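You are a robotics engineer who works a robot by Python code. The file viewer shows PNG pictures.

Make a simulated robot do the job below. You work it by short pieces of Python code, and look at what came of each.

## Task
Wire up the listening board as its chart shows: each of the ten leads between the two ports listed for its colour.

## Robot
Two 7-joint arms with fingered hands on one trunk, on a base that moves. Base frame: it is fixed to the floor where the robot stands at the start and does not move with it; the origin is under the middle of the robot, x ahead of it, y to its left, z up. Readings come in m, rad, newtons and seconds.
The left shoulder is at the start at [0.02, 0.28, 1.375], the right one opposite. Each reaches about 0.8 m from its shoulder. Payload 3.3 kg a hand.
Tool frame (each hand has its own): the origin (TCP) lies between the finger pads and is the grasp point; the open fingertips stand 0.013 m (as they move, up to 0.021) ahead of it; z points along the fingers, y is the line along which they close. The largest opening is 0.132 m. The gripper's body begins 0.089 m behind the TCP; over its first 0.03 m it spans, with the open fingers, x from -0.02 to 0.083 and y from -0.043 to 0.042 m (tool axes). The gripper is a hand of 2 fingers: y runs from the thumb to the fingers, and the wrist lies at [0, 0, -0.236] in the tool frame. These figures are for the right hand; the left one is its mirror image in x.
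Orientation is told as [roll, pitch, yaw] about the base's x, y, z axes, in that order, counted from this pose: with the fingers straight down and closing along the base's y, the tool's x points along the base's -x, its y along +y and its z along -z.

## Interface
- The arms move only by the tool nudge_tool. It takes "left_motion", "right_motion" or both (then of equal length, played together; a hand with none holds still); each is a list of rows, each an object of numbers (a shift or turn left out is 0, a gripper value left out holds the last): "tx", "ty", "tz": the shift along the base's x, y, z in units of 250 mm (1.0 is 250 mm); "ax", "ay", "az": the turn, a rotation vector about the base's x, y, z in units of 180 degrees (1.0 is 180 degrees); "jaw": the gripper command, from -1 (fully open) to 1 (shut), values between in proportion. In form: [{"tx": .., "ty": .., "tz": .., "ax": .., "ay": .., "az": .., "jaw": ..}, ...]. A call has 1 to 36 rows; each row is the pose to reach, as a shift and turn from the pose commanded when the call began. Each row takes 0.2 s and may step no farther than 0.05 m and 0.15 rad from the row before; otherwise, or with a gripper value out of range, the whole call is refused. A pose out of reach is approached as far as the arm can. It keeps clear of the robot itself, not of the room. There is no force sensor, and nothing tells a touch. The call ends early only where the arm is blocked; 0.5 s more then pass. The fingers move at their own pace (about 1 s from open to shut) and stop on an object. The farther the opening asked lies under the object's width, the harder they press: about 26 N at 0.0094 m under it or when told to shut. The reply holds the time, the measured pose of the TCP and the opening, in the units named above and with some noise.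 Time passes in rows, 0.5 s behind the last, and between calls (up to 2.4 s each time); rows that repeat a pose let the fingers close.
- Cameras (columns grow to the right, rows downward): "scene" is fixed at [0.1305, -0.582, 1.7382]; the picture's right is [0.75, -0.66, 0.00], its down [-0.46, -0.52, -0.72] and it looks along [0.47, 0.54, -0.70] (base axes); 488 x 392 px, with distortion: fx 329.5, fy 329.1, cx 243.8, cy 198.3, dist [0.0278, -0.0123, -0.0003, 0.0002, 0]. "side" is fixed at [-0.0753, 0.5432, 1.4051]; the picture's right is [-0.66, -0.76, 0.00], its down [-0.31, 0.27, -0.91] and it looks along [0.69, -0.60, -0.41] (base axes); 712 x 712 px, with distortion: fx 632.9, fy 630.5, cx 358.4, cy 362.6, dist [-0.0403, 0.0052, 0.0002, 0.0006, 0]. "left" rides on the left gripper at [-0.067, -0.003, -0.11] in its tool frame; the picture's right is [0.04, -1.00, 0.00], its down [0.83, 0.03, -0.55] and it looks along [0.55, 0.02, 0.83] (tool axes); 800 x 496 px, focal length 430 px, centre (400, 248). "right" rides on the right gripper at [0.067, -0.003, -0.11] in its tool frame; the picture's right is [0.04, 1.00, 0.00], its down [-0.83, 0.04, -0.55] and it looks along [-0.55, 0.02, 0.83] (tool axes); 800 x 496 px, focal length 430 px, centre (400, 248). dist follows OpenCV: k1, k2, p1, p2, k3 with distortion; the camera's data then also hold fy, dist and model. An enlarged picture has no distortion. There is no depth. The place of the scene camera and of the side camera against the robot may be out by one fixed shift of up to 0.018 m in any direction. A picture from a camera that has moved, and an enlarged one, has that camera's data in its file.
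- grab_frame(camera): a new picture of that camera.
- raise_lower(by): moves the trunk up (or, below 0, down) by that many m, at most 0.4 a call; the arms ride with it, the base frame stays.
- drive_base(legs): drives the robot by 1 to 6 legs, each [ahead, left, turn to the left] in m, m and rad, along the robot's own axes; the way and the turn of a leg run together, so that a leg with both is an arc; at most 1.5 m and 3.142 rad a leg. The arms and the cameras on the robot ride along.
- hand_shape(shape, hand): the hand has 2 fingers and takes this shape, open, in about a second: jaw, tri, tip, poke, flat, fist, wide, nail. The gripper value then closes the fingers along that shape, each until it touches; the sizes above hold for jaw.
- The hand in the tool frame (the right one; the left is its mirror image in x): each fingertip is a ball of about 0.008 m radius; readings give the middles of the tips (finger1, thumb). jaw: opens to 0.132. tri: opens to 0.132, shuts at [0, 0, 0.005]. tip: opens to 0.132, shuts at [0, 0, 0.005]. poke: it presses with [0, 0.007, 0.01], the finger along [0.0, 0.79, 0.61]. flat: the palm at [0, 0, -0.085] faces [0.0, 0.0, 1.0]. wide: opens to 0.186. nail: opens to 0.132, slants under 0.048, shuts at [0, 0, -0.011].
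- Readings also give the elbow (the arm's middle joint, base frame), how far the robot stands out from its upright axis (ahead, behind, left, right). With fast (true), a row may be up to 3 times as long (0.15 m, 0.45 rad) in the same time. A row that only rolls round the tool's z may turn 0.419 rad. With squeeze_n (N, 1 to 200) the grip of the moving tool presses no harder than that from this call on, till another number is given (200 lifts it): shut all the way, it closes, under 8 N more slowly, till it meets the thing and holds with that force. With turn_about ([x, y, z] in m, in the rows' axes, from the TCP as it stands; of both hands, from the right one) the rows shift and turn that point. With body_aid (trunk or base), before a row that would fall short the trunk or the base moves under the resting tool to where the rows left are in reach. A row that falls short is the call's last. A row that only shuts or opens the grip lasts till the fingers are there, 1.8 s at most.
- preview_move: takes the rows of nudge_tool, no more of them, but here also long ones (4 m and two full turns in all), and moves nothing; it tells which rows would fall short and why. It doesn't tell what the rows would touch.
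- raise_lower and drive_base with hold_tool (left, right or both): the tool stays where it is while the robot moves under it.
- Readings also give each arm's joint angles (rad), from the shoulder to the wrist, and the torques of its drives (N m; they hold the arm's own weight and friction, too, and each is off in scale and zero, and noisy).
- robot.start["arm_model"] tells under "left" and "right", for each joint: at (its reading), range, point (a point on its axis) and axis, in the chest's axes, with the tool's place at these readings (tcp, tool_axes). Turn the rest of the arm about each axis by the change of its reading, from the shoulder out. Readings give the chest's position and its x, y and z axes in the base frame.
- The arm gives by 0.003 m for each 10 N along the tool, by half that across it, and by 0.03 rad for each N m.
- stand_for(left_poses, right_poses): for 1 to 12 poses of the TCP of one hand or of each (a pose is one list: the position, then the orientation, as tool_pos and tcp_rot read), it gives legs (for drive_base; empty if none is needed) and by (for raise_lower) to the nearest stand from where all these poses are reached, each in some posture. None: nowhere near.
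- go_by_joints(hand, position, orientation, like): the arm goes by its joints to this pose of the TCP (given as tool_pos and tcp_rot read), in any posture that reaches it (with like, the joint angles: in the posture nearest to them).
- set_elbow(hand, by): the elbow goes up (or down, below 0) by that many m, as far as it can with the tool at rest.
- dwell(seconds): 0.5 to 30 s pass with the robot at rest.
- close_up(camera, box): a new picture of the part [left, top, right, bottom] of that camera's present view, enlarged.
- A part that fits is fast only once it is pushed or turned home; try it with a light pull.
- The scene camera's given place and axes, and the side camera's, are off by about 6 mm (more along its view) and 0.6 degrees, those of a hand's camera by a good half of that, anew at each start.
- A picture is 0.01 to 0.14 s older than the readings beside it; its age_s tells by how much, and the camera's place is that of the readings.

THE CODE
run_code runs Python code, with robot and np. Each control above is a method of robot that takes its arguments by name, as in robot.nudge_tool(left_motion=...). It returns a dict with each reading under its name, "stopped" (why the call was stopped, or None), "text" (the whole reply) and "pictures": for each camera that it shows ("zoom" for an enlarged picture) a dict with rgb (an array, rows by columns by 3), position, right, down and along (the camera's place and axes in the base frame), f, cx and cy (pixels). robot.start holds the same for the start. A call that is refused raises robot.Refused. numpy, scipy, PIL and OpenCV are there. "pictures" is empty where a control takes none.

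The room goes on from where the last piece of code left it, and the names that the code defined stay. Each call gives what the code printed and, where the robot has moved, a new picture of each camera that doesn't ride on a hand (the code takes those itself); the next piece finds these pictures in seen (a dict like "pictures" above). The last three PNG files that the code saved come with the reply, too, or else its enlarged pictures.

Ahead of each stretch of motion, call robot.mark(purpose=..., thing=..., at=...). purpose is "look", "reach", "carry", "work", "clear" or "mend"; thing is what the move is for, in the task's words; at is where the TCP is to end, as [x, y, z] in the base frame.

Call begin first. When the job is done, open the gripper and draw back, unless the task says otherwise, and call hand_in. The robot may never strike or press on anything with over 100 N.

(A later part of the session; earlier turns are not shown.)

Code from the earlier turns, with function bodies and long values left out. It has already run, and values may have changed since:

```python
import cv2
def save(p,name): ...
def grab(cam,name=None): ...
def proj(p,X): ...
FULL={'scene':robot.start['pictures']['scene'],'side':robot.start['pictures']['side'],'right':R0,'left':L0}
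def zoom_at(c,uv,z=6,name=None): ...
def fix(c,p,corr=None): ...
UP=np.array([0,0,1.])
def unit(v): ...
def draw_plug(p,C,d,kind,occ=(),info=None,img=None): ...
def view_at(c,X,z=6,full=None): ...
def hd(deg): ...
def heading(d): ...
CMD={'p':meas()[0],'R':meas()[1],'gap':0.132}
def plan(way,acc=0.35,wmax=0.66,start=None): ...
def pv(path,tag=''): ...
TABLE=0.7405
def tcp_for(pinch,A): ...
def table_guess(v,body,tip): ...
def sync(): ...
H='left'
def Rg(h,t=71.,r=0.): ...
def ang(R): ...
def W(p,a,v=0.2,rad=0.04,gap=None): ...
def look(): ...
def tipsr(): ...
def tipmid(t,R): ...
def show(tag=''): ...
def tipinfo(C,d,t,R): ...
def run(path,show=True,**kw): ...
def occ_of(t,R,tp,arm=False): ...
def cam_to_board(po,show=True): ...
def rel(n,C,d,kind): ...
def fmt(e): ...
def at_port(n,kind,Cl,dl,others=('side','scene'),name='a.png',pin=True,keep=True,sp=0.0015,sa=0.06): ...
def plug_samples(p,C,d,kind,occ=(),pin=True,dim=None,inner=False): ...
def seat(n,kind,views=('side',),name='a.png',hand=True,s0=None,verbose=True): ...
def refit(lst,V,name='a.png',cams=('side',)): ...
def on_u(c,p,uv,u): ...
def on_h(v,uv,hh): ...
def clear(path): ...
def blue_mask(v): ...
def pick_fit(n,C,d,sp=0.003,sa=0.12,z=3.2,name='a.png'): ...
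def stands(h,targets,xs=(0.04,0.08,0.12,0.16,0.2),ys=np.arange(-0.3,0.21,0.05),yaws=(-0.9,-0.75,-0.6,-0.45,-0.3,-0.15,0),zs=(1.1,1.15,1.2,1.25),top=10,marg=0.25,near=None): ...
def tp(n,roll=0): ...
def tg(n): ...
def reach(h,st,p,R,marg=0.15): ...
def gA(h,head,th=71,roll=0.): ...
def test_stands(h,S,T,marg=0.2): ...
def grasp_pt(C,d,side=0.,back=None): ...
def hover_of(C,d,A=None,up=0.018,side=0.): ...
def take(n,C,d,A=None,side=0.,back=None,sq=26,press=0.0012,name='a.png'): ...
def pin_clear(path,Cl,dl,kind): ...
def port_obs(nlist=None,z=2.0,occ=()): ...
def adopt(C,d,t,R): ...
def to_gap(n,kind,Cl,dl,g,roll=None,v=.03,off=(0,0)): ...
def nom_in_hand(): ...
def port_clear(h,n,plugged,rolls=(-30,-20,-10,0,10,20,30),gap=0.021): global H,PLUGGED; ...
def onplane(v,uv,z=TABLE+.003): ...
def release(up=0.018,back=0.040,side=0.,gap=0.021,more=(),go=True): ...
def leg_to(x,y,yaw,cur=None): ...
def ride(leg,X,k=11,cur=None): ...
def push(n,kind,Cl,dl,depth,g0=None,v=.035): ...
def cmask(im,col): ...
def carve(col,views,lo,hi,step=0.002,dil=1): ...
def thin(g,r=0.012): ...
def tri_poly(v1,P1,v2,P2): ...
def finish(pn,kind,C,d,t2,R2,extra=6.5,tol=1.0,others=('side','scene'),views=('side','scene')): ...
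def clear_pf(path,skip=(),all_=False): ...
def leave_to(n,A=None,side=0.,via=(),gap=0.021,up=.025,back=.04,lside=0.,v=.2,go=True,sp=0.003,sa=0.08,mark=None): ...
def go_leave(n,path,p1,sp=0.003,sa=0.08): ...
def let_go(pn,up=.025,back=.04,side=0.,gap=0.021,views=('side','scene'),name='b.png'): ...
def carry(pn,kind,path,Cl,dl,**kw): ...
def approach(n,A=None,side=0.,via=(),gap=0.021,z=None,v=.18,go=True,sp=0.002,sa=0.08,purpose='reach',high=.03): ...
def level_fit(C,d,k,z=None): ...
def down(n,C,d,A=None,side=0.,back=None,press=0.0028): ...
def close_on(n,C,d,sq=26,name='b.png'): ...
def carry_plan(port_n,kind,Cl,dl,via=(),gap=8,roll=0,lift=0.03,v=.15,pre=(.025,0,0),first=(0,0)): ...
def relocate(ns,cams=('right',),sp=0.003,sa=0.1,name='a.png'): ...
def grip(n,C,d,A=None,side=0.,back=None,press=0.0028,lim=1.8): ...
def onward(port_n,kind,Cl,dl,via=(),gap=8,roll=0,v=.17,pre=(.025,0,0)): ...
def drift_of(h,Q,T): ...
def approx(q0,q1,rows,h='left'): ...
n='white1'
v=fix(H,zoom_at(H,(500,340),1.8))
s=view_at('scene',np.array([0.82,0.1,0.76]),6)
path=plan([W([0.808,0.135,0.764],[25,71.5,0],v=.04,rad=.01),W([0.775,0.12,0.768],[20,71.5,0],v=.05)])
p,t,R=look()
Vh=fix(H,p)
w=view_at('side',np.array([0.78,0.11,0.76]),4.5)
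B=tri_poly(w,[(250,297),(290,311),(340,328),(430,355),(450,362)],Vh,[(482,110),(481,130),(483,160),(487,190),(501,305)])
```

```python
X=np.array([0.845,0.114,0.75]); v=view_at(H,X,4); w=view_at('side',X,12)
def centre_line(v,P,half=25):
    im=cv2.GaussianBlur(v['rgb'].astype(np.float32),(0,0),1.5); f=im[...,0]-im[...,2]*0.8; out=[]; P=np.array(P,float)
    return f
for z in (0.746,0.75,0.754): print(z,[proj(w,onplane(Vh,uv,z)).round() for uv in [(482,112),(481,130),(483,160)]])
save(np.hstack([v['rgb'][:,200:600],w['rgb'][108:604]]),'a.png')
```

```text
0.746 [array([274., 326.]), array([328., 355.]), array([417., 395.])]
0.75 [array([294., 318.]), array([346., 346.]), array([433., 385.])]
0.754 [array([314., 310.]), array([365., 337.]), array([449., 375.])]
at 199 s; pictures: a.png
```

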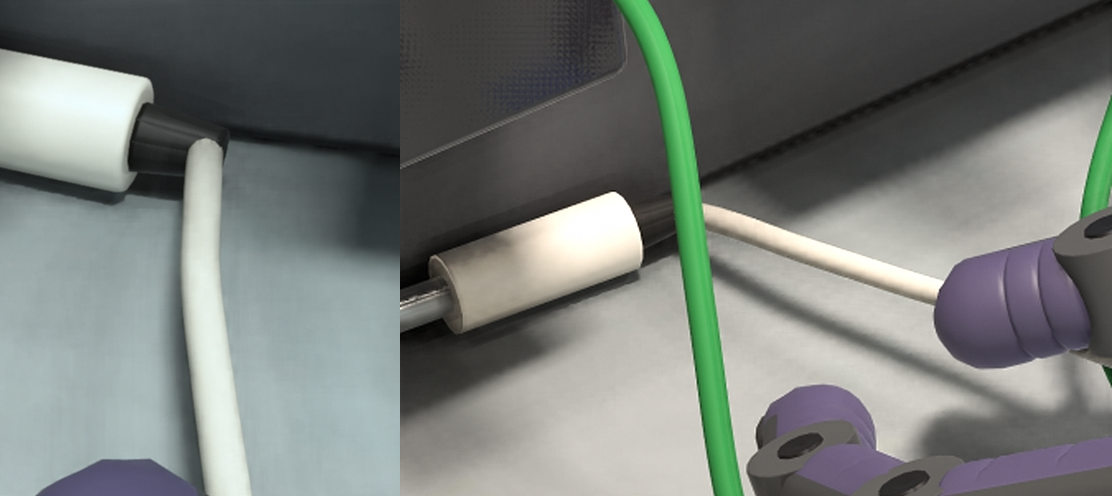

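```python
t,R=sync(); A=[13,71.5,0]; Pc=np.array([0.838,0.1125,0.753]); ph=tcp_for(Pc+[0,0,.009],A)
path=plan([W(tcp_for(Pc+[-.02,-.004,.017],A),A,v=.06,rad=.012),W(ph,A,v=.04)]); print(clear(path)); assert pv(path)
robot.mark(purpose='mend',thing='white cord, to draw its plug from under the speaker',at=[float(x) for x in tcp_for(Pc,A)]); run(path)
for c in ('side','scene'): FULL[c]=grab(c)
p,t,R=look(); Vh=fix(H,p); save(p['rgb'],'a.png'); w=view_at('side',Pc,9); save(w['rgb'],'b.png'); print(tipmid(t,R))
```

```text
{'board': (10.6, 'F0', 6), 'table': (14.5, 'T0', 6), 'plugs': (27.4, 'cam', 'A_FL', 6)}
 7 every row is in reach
t 200.8 rows 7 at [0.8335 0.1094 0.7631] [12.9 71.8  0. ] err [ 0.3 -2.6 -0.5] gap 0.0197 q [ 0.2   0.43 -0.14  1.    0.52 -0.24  2.21]
[0.8393142  0.11082779 0.76156912]
at 201 s; pictures: scene, side, a.png, b.png
```

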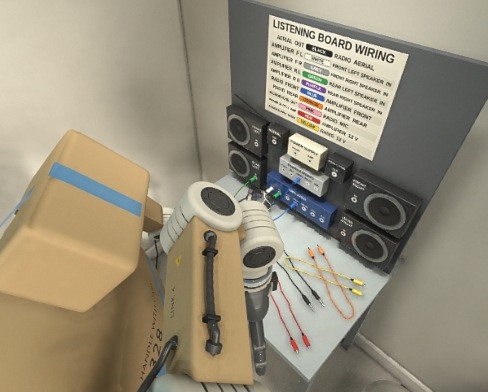

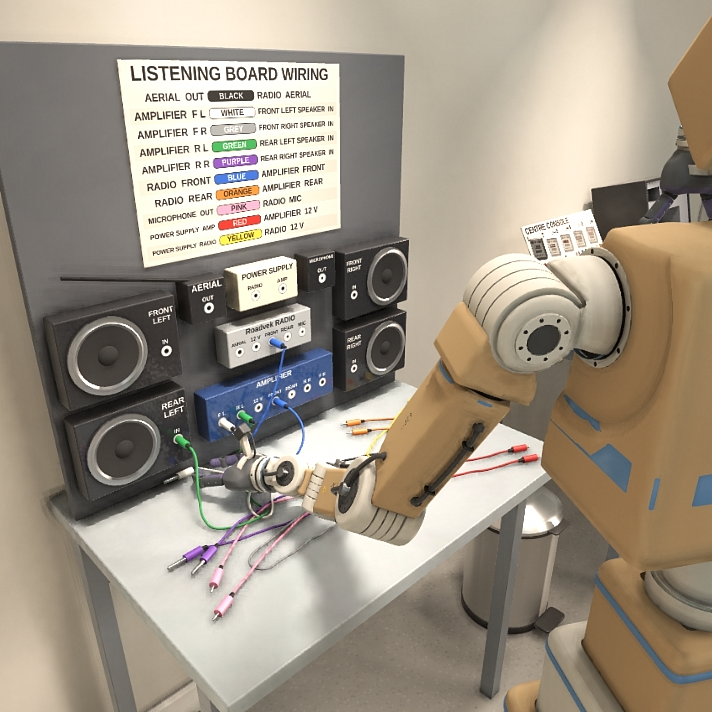

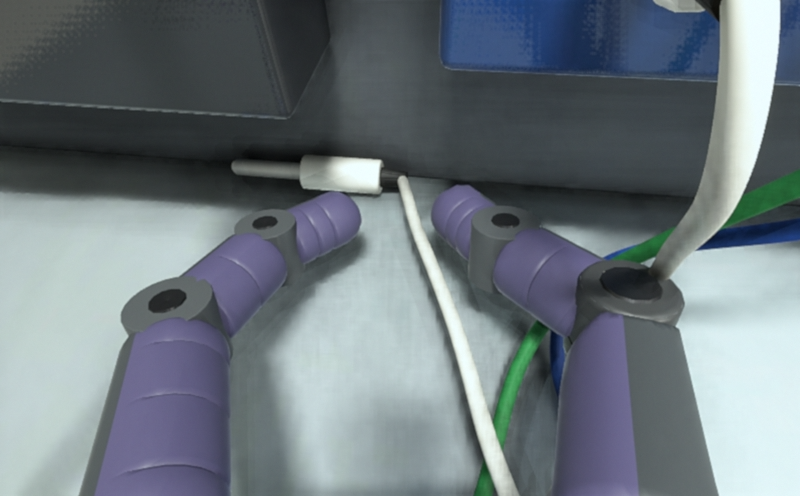

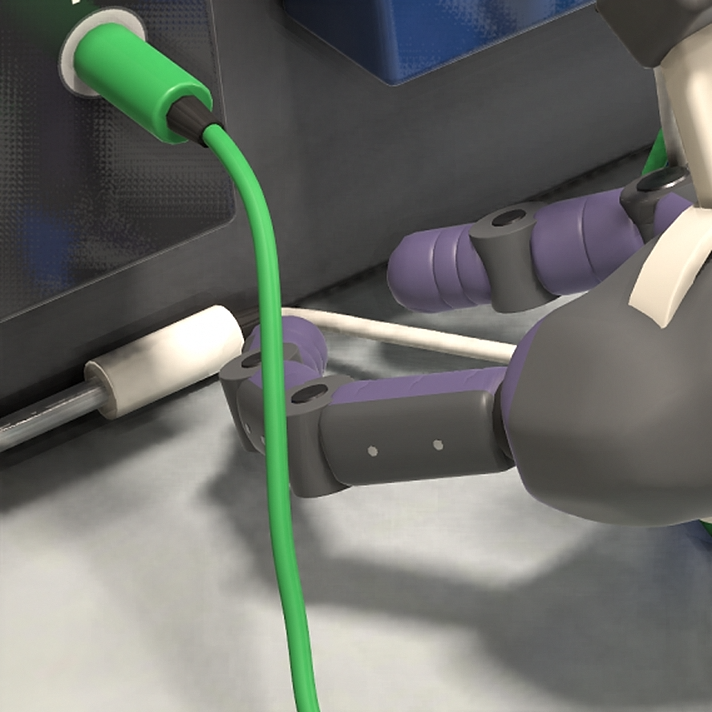

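```python
B=tri_poly(w,[(270,314),(300,317),(330,323),(380,332),(440,342),(510,355)],Vh,[(404,186),(408,203),(414,222),(425,247),(438,283),(450,317)]); print(B.round(4))
```

```text
[[0.8676 0.1147 0.7478 0.    ]
 [0.8572 0.111  0.75   0.    ]
 [0.8477 0.107  0.7513 0.    ]
 [0.8373 0.1014 0.7522 0.0001]
 [0.8235 0.0951 0.754  0.    ]
 [0.8125 0.09   0.755  0.0015]]
at 201 s; pictures: none, as the robot has not moved
```

```python
t,R=sync(); Pc=np.array([0.8445,0.1053,0.7514]); A=[14,71.5,0]; p1=tcp_for(Pc,A)
path=plan([W(p1,A,v=.03)]); print(clear(path)); run(path+[(p1,Rg(*A),0.0)]*2,squeeze_n=8)
p,t,R=look(); Vh=fix(H,p); print(tipmid(t,R)); v=view_at(H,Pc,2.2); w=view_at('side',Pc,9); save(np.hstack([v['rgb'][:,100:700],w['rgb'][108:604]]),'a.png')
```

```text
{'board': (13.3, 'F0', 0), 'table': (3.9, 'T0', 2), 'plugs': (15.2, 'cam', 'A_FL', 2)}
t 203.4 rows 5 at [0.8398 0.1075 0.7522] [13.9 71.2 -0. ] err [ 0.1  2.8 -0.8] gap 0.0002 q [ 0.26  0.4  -0.15  0.9   0.53 -0.2   2.21]
[0.84490548 0.10877874 0.74970061]
at 204 s; pictures: scene, side, a.png
```

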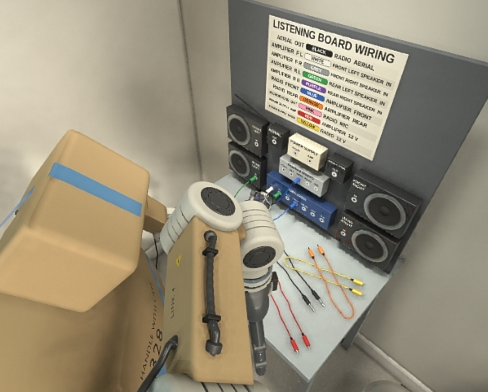

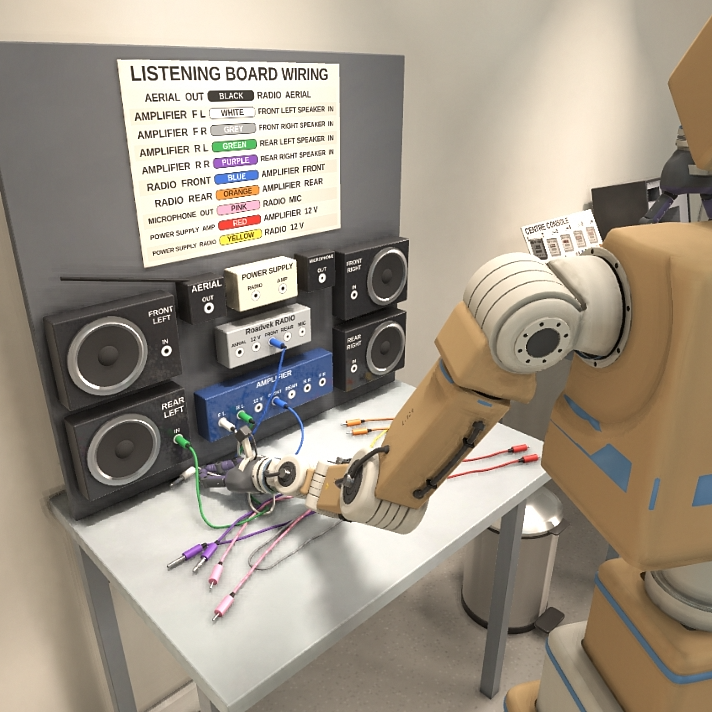

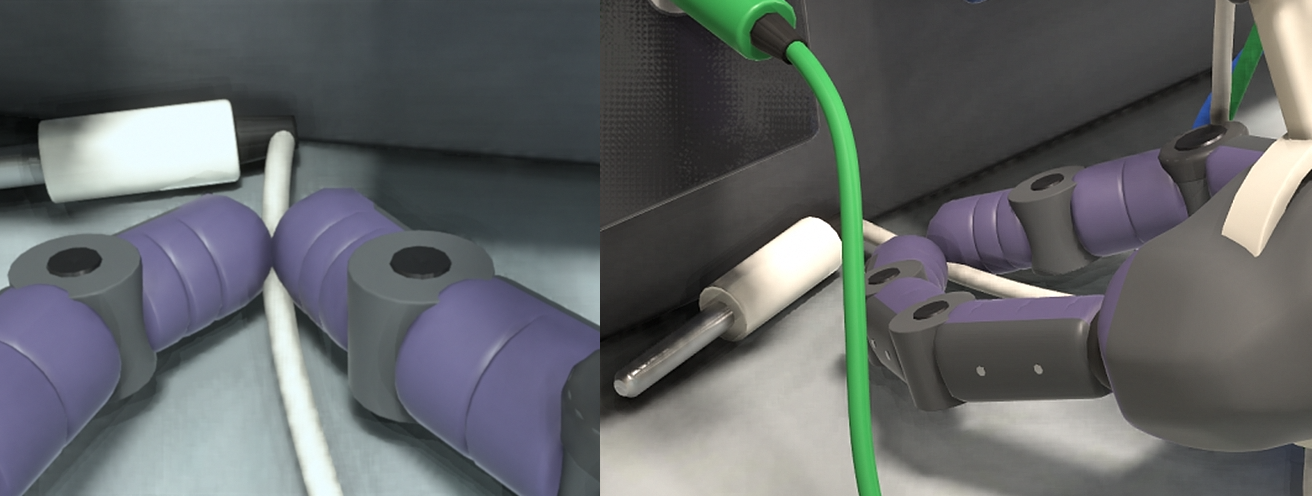

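```python
t,R=sync()
path=plan([W(t+[-.02,-.002,.012],[12,71.5,0],v=.04,rad=.012),W([0.76,0.112,0.772],[4,71.5,0],v=.06,rad=.03),W([0.705,0.12,0.764],[0,71.5,0],v=.06)]); print(clear(path)); assert pv(path)
run(path)
for c in ('side','scene'): FULL[c]=grab(c)
p,t,R=look(); Vh=fix(H,p); save(p['rgb'],'a.png'); w=view_at('side',np.array([0.74,0.12,0.76]),4.5); save(w['rgb'],'b.png')
```

```text
{'board': (18.0, 'F0', 1), 'table': (6.3, 'T0', 0), 'plugs': (22.0, 'cam', 'A_FL', 0)}
 13 every row is in reach
t 207.1 rows 13 at [0.7064 0.1196 0.7641] [ 0.5 71.9 -0. ] err [ 1.4 -0.4  0.1] gap 0.0002 q [-0.38  0.57 -0.13  1.54  0.56 -0.2   2.29]
at 207 s; pictures: scene, side, a.png, b.png
```

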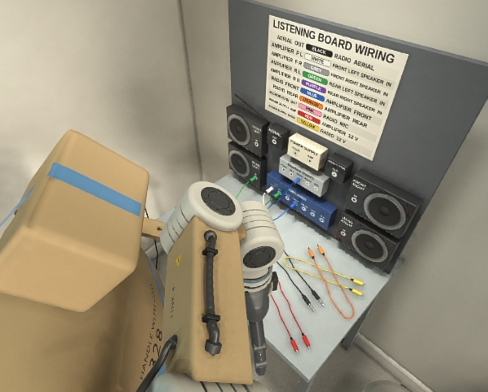

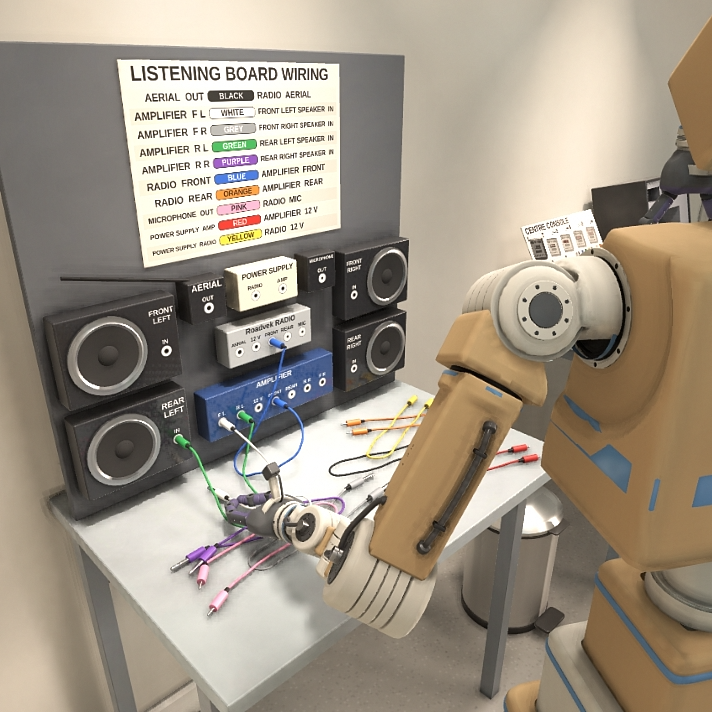

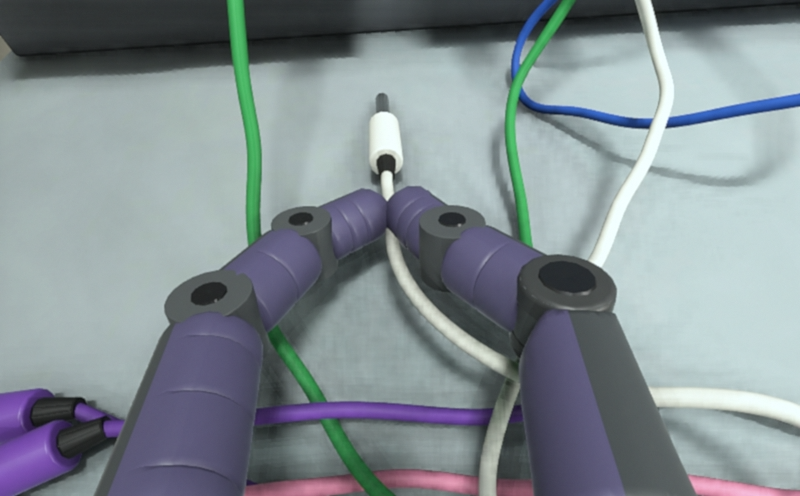

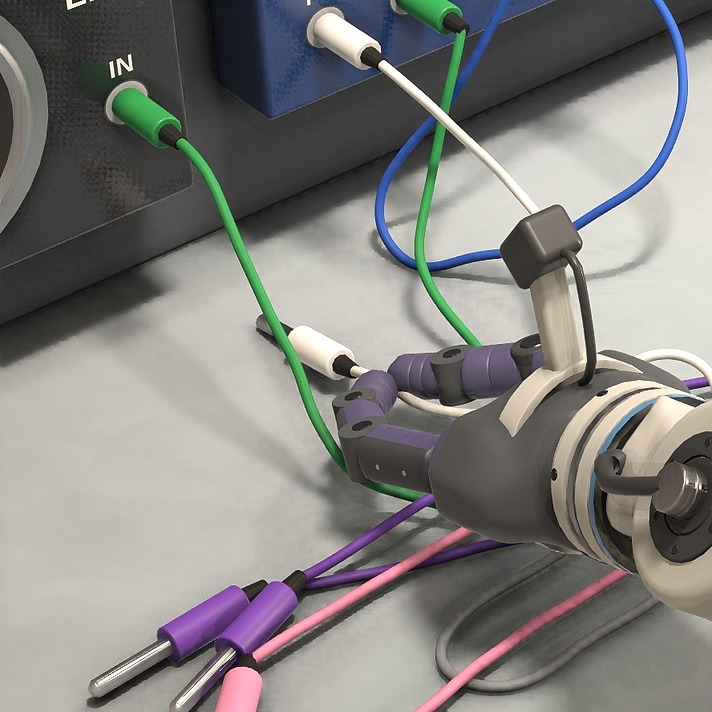

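```python
t,R=sync(); A=[0,71.5,0]; p1=np.array([t[0]-.003,t[1],TABLE+.0085+.0017])
path=plan([W(p1,A,v=.03)]); path+=[(p1,Rg(*A),0.023)]*3; run(path)
for c in ('side','scene'): FULL[c]=grab(c)
p,t,R=look(); Vh=fix(H,p); save(p['rgb'],'a.png')
```

```text
t 209.7 rows 6 at [0.7032 0.1192 0.7516] [-0.1 71.4  0.3] err [ 0.2 -0.6  2. ] gap 0.0255 q [-0.37  0.56 -0.14  1.49  0.56 -0.16  2.29]
at 210 s; pictures: scene, side, a.png
```

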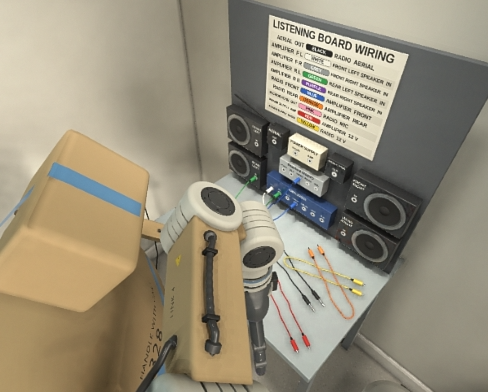

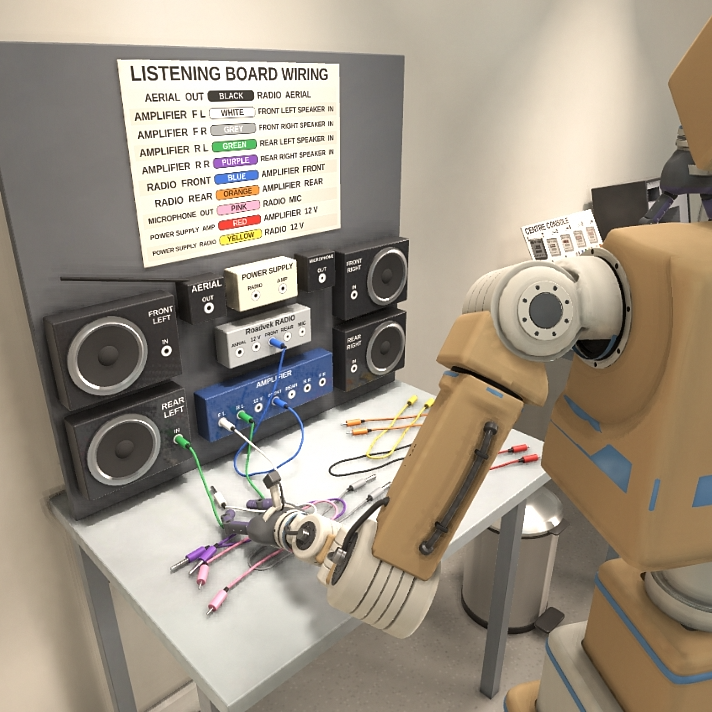

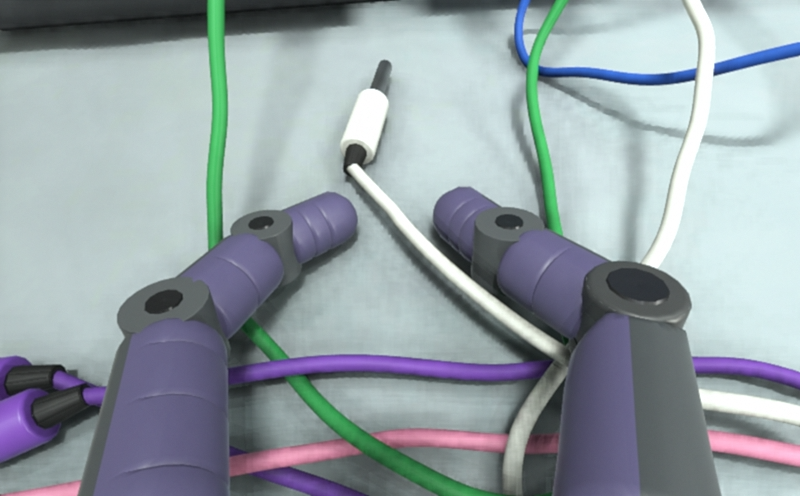

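```python
C0,d0=table_guess(Vh,(366,125),(386,62)); C,d,info=pick_fit(n,C0,d0,sp=.002,sa=.1,z=2.4)
t,R=sync(); ph,A=hover_of(C,d,[heading(d)*.7,71.5,0],up=.016)
path=plan([W(t+[0,0,.024],ang(R),v=.06,rad=.012,gap=.023),W(ph+[-.008,0,.008],A,v=.06,rad=.01),W(ph,A,v=.04)]); print(clear(path)); assert pv(path)
robot.mark(purpose='mend',thing='white plug that slipped out',at=[float(x) for x in tcp_for(grasp_pt(C,d),A)]); run(path)
for c in ('side','scene'): FULL[c]=grab(c)
C,d,info=pick_fit(n,C,d,sp=.004,sa=.15,z=2.4); t,R=show(); save(FULL['left']['rgb'],'b.png')
```

```text
white1 C [0.7585 0.131  0.746 ] head -10.1 pitch 0.9 inl [132]/[133] med [0.061]
{'board': (75.0, 'F0', 6), 'table': (9.7, 'T0', 0), 'plugs': (78.2, 'F0', 'S_RL', 5)}
 7 every row is in reach
t 211.9 rows 7 at [0.7421 0.1345 0.7664] [-6.9 71.4 -0.1] err [-0.8  0.7  1. ] gap 0.0235 q [-0.33  0.71 -0.11  1.4   0.39 -0.06  2.44]
white1 C [0.757  0.129  0.7459] head -19.7 pitch 0.0 inl [0]/[0] med [None]
 pic [0.7412 0.1359 0.7654] [-7.  71.4 -0.1] err [-1.7  2.   0. ] tips [[19.5, 5.1], [-19.2, 4.2]]
at 213 s; pictures: scene, side, a.png, b.png
```

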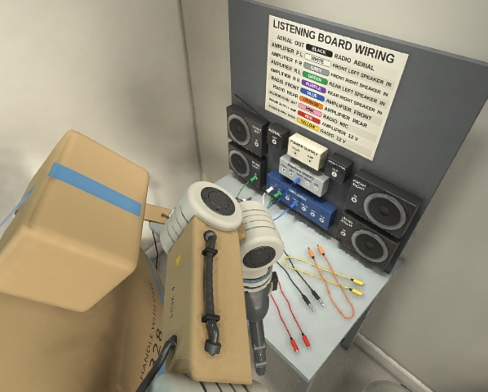

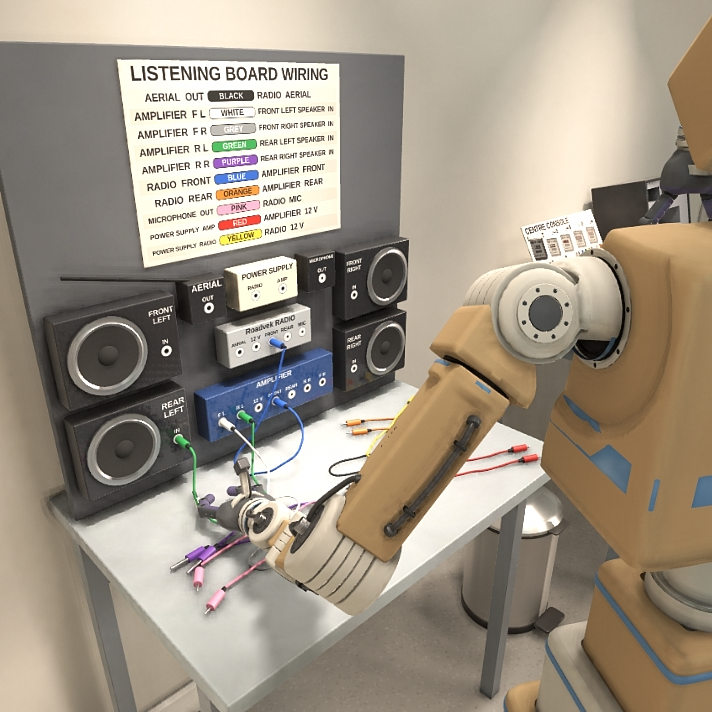

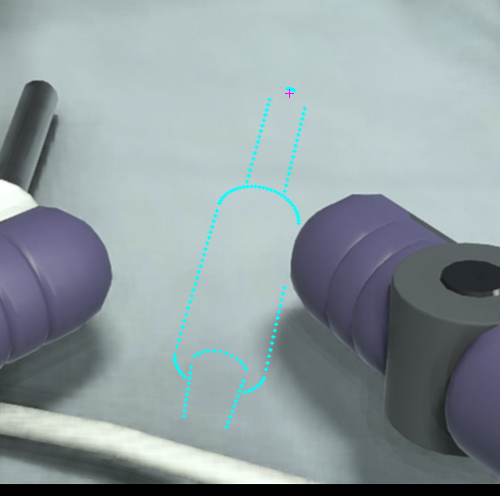

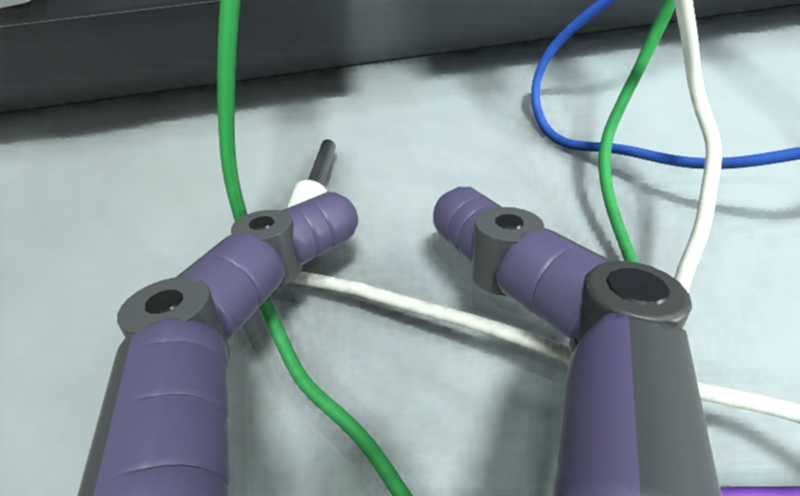

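```python
p,t,R=look(); Vh=fix(H,p); F=onplane(Vh,(311,190),TABLE+.0065); Tp=onplane(Vh,(329,145),TABLE+.0065); d0=unit(Tp-F); C0=F-.015*d0; print(C0,heading(d0))
C,d,info=pick_fit(n,C0,d0,sp=.002,sa=.1,z=2.4)
for uv in [(265,305),(290,355),(330,405),(400,490),(305,278),(440,312),(560,352)]: print(uv,onplane(Vh,uv,TABLE+.002).round(3))
w=view_at('side',C,6); save(draw_plug(w,C,d,'big',()),'b.png')
```

```text
[0.76658116 0.16871406 0.7459019 ] -16.6592595848852
white1 C [0.7653 0.1679 0.7459] head -15.4 pitch 0.3 inl [61]/[61] med [0.015]
(265, 305) [0.735 0.18  0.741]
(290, 355) [0.716 0.172 0.741]
(330, 405) [0.7   0.161 0.741]
(400, 490) [0.676 0.144 0.741]
(305, 278) [0.743 0.168 0.741]
(440, 312) [0.724 0.125 0.741]
(560, 352) [0.705 0.093 0.741]
at 213 s; pictures: a.png, b.png
```

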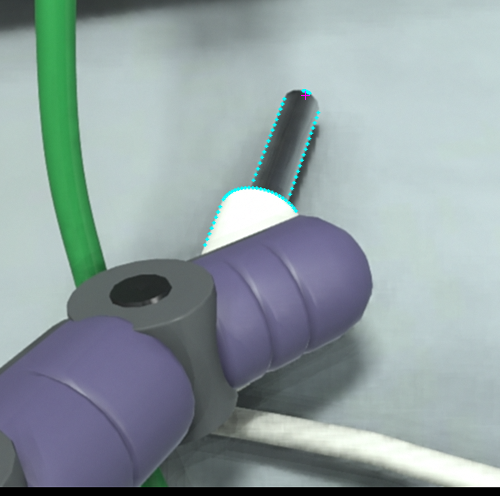

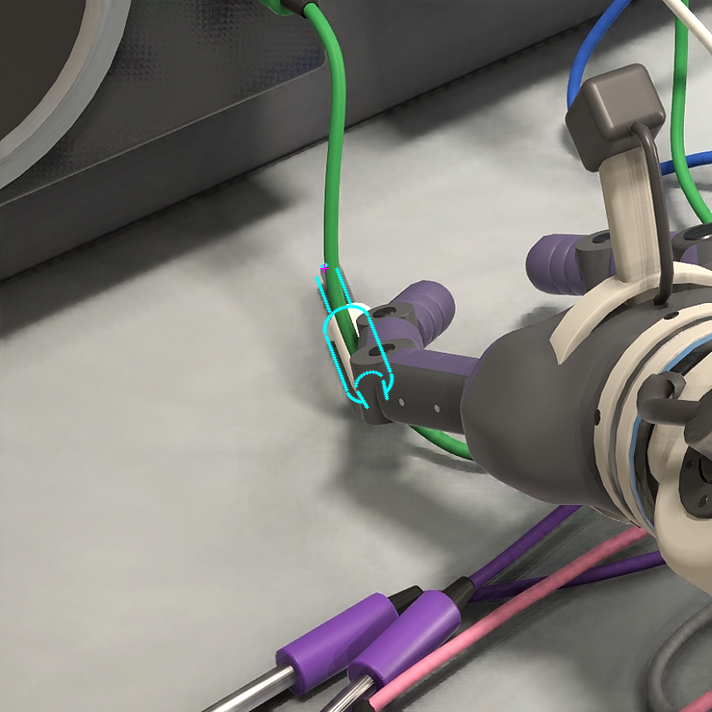

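```python
t,R=sync(); ph,A=hover_of(C,d,[-12,71.5,0],up=.016,side=.002)
path=plan([W(t+[0,.006,.006],ang(R),v=.04,rad=.004),W(ph+[0,-.002,.004],A,v=.05,rad=.003),W(ph,A,v=.04)]); print(clear(path)); assert pv(path); run(path)
for c in ('side','scene'): FULL[c]=grab(c)
C,d,info=pick_fit(n,C,d,sp=.004,sa=.15,z=2.4); t,R=show(); save(FULL['left']['rgb'],'b.png')
```

```text
{'board': (63.5, 'F0', 4), 'table': (16.3, 'T0', 5), 'plugs': (74.4, 'F0', 'S_RL', 1)}
 6 every row is in reach
t 214.2 rows 6 at [0.7513 0.1734 0.7658] [-12.   71.3  -0.3] err [ 0.7 -0.7  0.4] gap 0.0227 q [-0.34  0.79 -0.07  1.23  0.28  0.15  2.54]
white1 C [0.7675 0.1926 0.7459] head -13.7 pitch 0.0 inl [16]/[21] med [0.071]
 pic [0.7519 0.1732 0.7635] [-12.1  71.2  -0.2] err [ 1.3 -0.9 -1.9] tips [[17.6, 6.0], [-19.2, 4.2]]
at 215 s; pictures: scene, side, a.png, b.png
```

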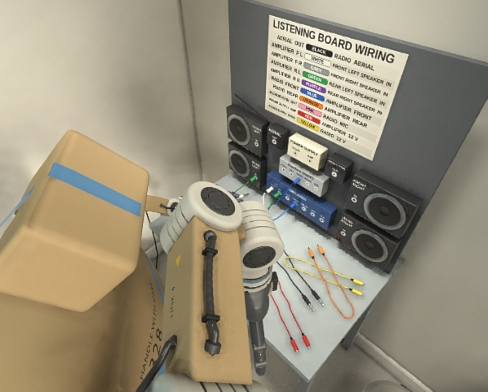

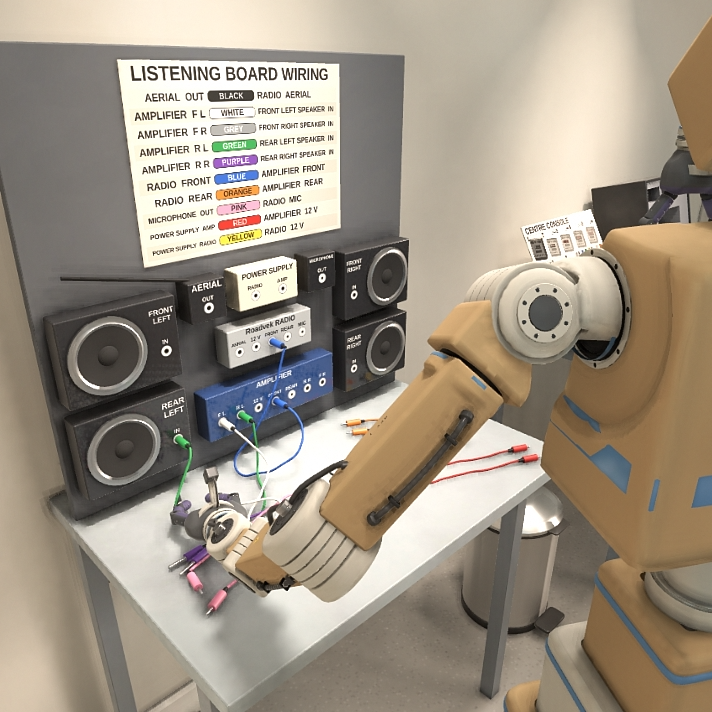

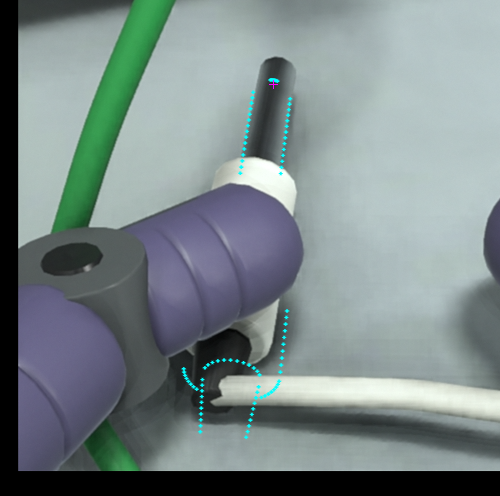

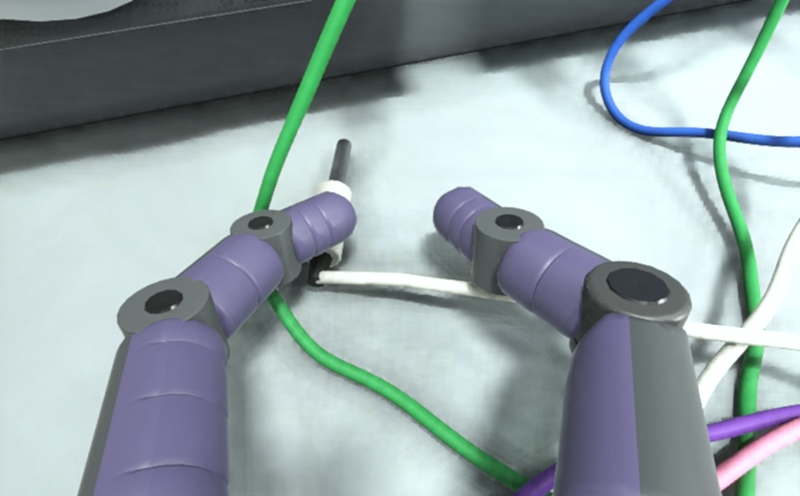

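```python
p,t,R=look(); Vh=fix(H,p); F=onplane(Vh,(336,189),TABLE+.0065); Tp=onplane(Vh,(344,143),TABLE+.0065); d0=unit(Tp-F); C0=F-.015*d0; print(C0,heading(d0))
C,d,info=pick_fit(n,C0,d0,sp=.0015,sa=.06,z=2.4)
t,R=sync(); ph,A=hover_of(C,d,[-12,71.5,0],up=.014,side=.004)
path=plan([W(t+[0,.004,.004],ang(R),v=.04,rad=.003,gap=.028),W(ph+[0,-.002,.004],A,v=.05,rad=.003),W(ph,A,v=.04)]); print(clear(path)); assert pv(path); run(path)
for c in ('side','scene'): FULL[c]=grab(c)
C,d,info=pick_fit(n,C,d,sp=.004,sa=.15,z=2.4); t,R=show(); save(FULL['left']['rgb'],'b.png')
```

```text
[0.77539049 0.19239203 0.7459019 ] -14.637234779597568
white1 C [0.7738 0.1935 0.7459] head -16.1 pitch 0.2 inl [73]/[74] med [0.018]
{'board': (53.3, 'F0', 2), 'table': (14.3, 'T0', 3), 'plugs': (75.0, 'T0', 'S_RL', 1)}
 4 every row is in reach
t 216.6 rows 4 at [0.7586 0.2014 0.7624] [-12.   72.    0.1] err [-1.1 -0.3 -1. ] gap 0.029 q [-0.29  0.8  -0.06  1.08  0.25  0.26  2.56]
white1 C [0.7813 0.2101 0.7459] head -0.7 pitch -0.0 inl [12]/[19] med [0.08]
 pic [0.7589 0.2005 0.7624] [-12.1  71.9  -0. ] err [-0.8 -1.1 -1. ] tips [[20.9, 4.5], [-21.8, 3.4]]
at 219 s; pictures: scene, side, a.png, b.png
```

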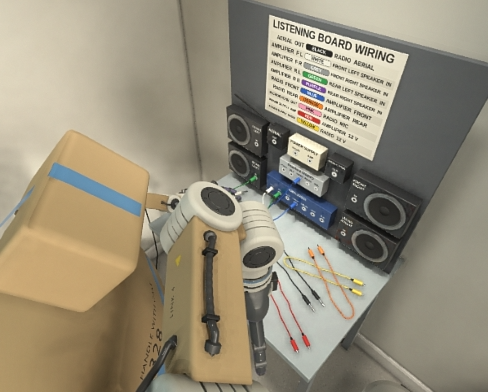

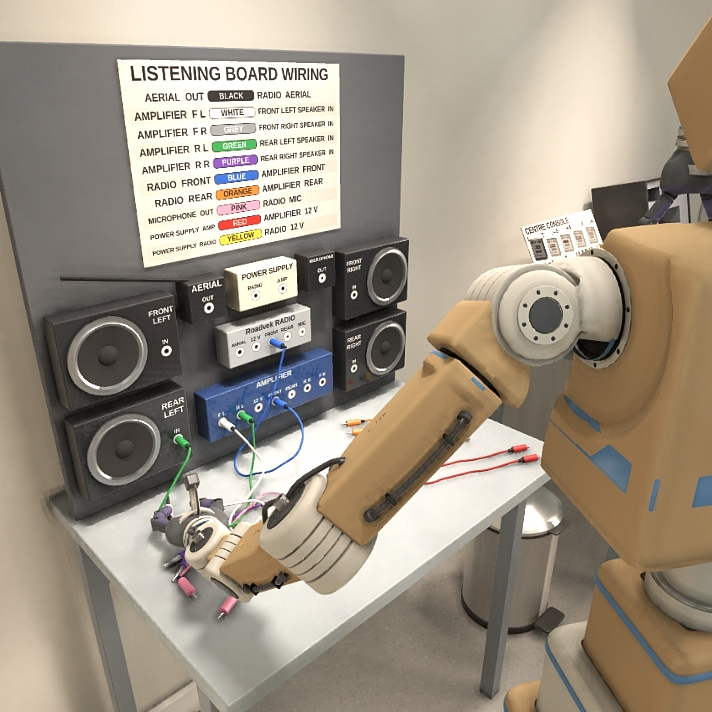

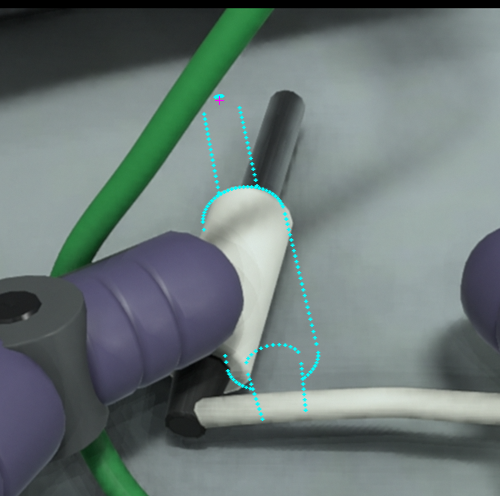

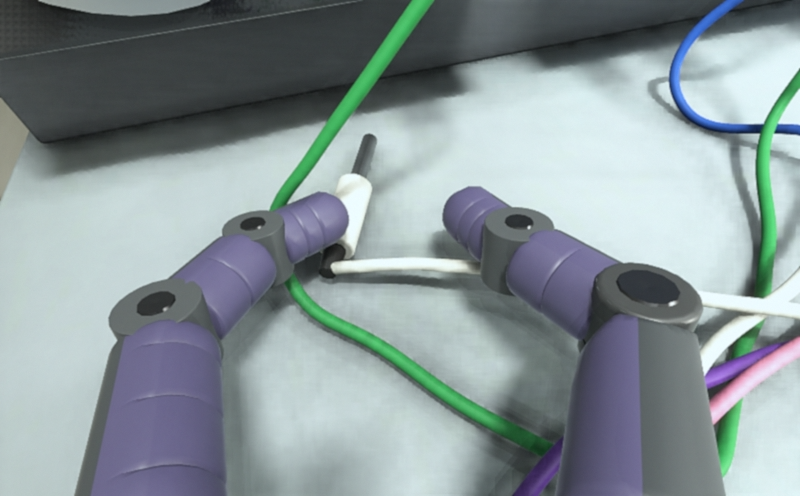

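```python
t,R=sync(); A=[-19,71.5,0]; p1=t+[0.006,0.0,0.001]
path=plan([W(p1,A,v=.03,gap=.058)]); path+=[(p1,Rg(*A),.058)]; print(clear(path)); run(path)
for c in ('side','scene'): FULL[c]=grab(c)
t,R=show(); save(FULL['left']['rgb'],'b.png')
```

```text
{'board': (41.4, 'F0', 6), 'table': (13.5, 'T0', 0), 'plugs': (78.5, 'T0', 'S_RL', 6)}
t 223.2 rows 8 at [0.7663 0.2014 0.7648] [-19.2  71.6   0.2] err [1.6 0.4 1.4] gap 0.0608 q [-0.22  0.86 -0.1   0.95  0.16  0.44  2.56]
 pic [0.7658 0.2006 0.7643] [-19.1  71.5   0.2] err [ 1.1 -0.4  0.9] tips [[39.6, 6.1], [-36.9, 4.4]]
at 224 s; pictures: scene, side, b.png
```

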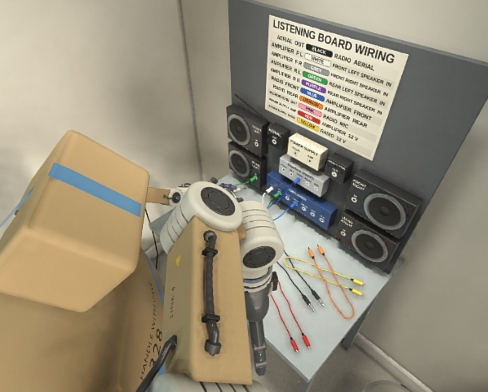

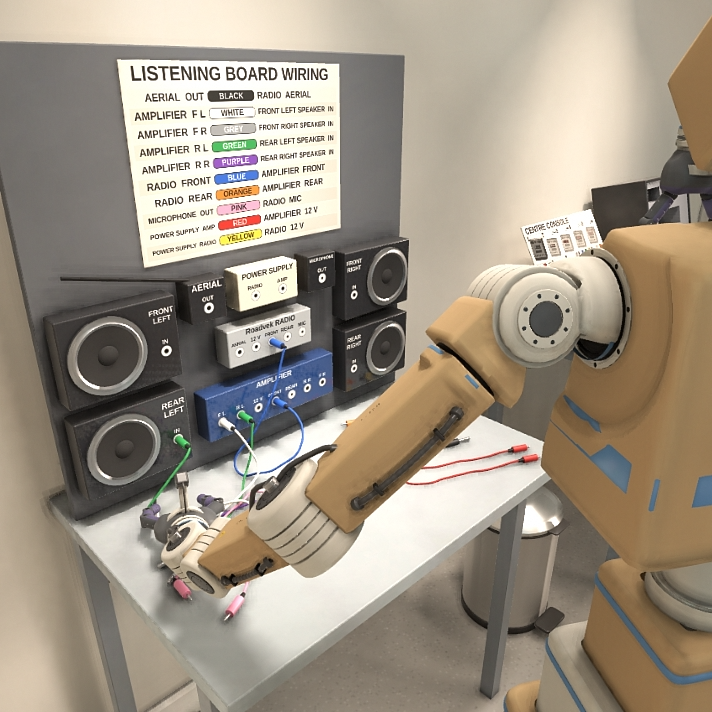

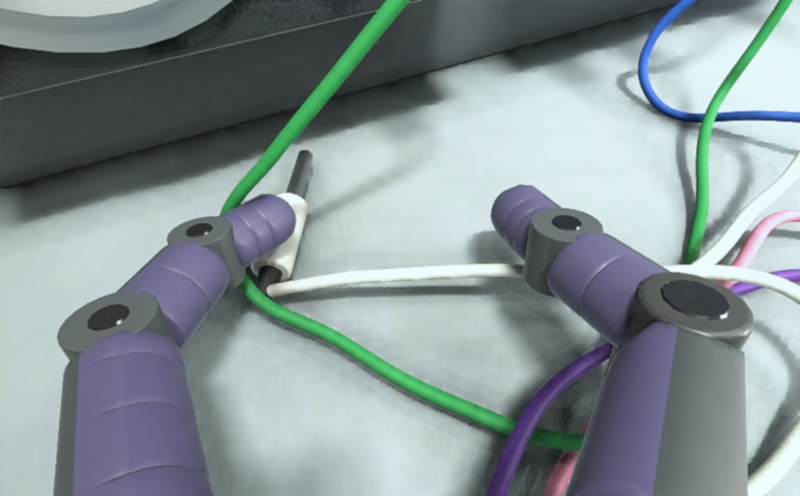

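```python
p,t,R=look(); Vh=fix(H,p); F=onplane(Vh,(293,202),TABLE+.0065); Tp=onplane(Vh,(305,155),TABLE+.0065); d0=unit(Tp-F); C0=F-.015*d0; print(C0,heading(d0))
C,d,info=pick_fit(n,C0,d0,sp=.0015,sa=.06,z=2.4); tipinfo(C,d,t,R); print((C-t)@R,tipsr())
for uv in [(247,285),(290,320),(400,378),(520,435),(695,260),(500,490),(600,352)]: print(uv,onplane(Vh,uv,TABLE+.003).round(3))
w=view_at('side',np.array([0.74,0.18,0.75]),4); save(w['rgb'],'b.png')
```

```text
[0.79202017 0.23363635 0.7459019 ] -21.58341235053748
white1 C [0.7913 0.2347 0.7459] head -23.6 pitch 0.2 inl [95]/[99] med [0.015]
tip along -7.2 radial 16.3 up 16.2; tip along -2.7 radial 79.6 up 17.0; 
[0.01333658 0.0403868  0.01818539] [[0.0003, 0.0396, 0.0061], [-0.0002, -0.0369, 0.0044]]
(247, 285) [0.778 0.25  0.742]
(290, 320) [0.759 0.239 0.742]
(400, 378) [0.73  0.213 0.742]
(520, 435) [0.705 0.189 0.742]
(695, 260) [0.733 0.109 0.742]
(500, 490) [0.696 0.2   0.742]
(600, 352) [0.717 0.157 0.742]
at 224 s; pictures: a.png, b.png
```

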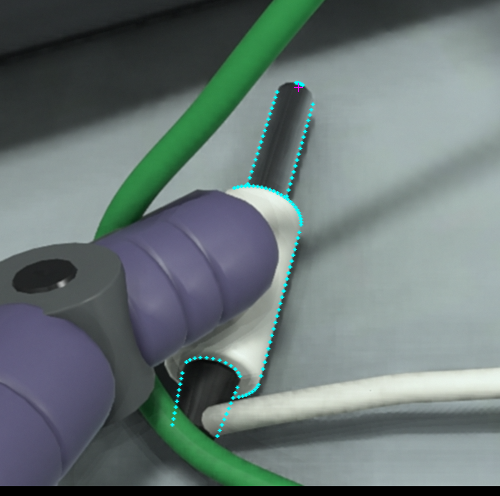

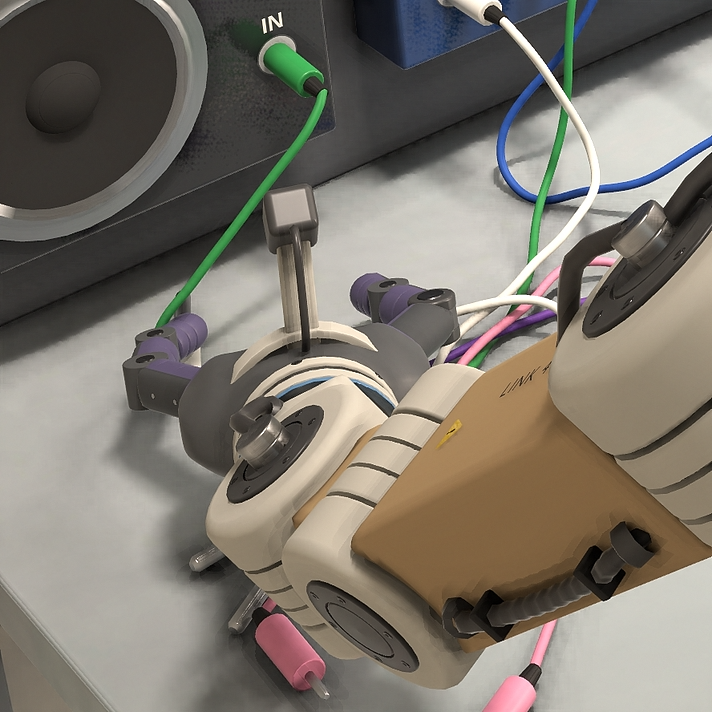

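```python
t,R=sync(); A=[-21,71.5,0]; Rn=Rg(*A); tipl=np.array(tipsr()[0]); lf=np.cross(UP,d); tip0=t+R@tipl
base=C-0.006*d; base[2]=TABLE+.0065; pts=[]
for th,u in ((0,0),(15,3.7),(30,7.4),(45,11),(58,13.5),(72,13.5)):
    a=np.radians(th); pts.append(base+lf*(u+13.5*np.sin(a))/1000+UP*13.5*np.cos(a)/1000)
pts.append(base+lf*.0275+UP*(.0019-.001))
path=[(pts[0]-Rn@tipl,Rn,CMD['gap'])]*2; P=np.array(pts); s=np.r_[0,np.cumsum(np.linalg.norm(np.diff(P,axis=0),axis=1))]
for x in np.linspace(0,s[-1],10)[1:]: path.append((np.array([np.interp(x,s,P[:,k]) for k in range(3)])-Rn@tipl,Rn,CMD['gap']))
print(tip0,pts[0],clear(path)); assert pv(path); run(path)
for c in ('side','scene'): FULL[c]=grab(c)
t,R=show(); save(FULL['left']['rgb'],'b.png')
```

```text
[0.78437746 0.23665639 0.7623939 ] [0.7858091  0.23713795 0.7594019 ] {'board': (34.0, 'F0', 7), 'table': (-0.1, 'T0', 10), 'plugs': (80.1, 'T0', 'S_RL', 0)}
 11 every row is in reach
t 226.7 rows 11 at [0.7795 0.2249 0.7561] [-21.4  72.5   1.4] err [ 2.2 -2.5  7.1] gap 0.055 q [ 0.07  0.83 -0.22  0.48  0.06  0.75  2.48]
 pic [0.7792 0.2236 0.7576] [-21.5  72.4   1.6] err [ 1.9 -3.8  8.6] tips [[32.7, 4.2], [-36.9, 4.4]]
at 227 s; pictures: scene, side, b.png
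```

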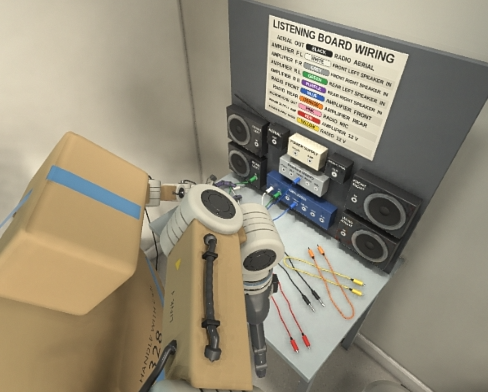

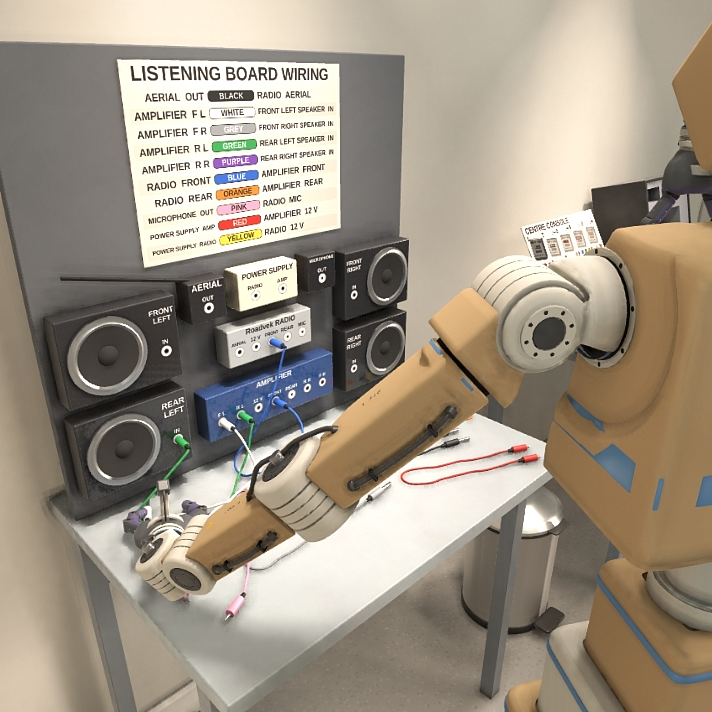

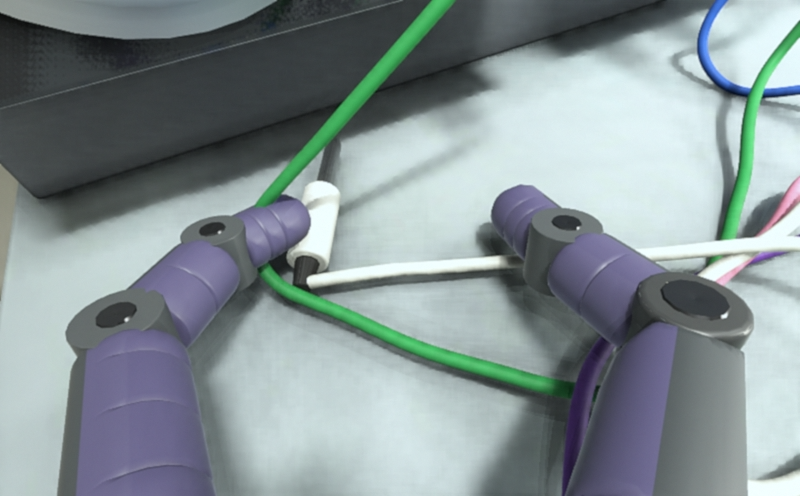

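```python
lf=np.cross(UP,hd(-21))
path=[(CMD['p']+[0,0,.003]+.001*lf,CMD['R'],CMD['gap']),(CMD['p']+[0,0,.0055]+.003*lf,CMD['R'],CMD['gap'])]; run(path)
for c in ('side','scene'): FULL[c]=grab(c)
p,t,R=look(); Vh=fix(H,p); C,d,info=pick_fit(n,C+0.015*lf,d,sp=.004,sa=.08,z=2.4); tipinfo(C,d,t,R); print((C-t)@R,tipsr()); save(FULL['left']['rgb'],'b.png')
```

```text
t 229.8 rows 2 at [0.7789 0.2249 0.7596] [-21.6  72.    0.9] err [ 0.5 -5.3  5.1] gap 0.0581 q [ 0.05  0.85 -0.21  0.52  0.04  0.74  2.49]
white1 C [0.8002 0.246  0.746 ] head -26.4 pitch 1.0 inl [106]/[108] med [0.017]
tip along -6.9 radial 14.0 up 10.6; tip along -2.1 radial 65.1 up 10.9; 
[0.00860463 0.02672016 0.01541497] [[0.0007, 0.0365, 0.0062], [-0.0002, -0.0369, 0.0044]]
at 230 s; pictures: scene, side, a.png, b.png
```

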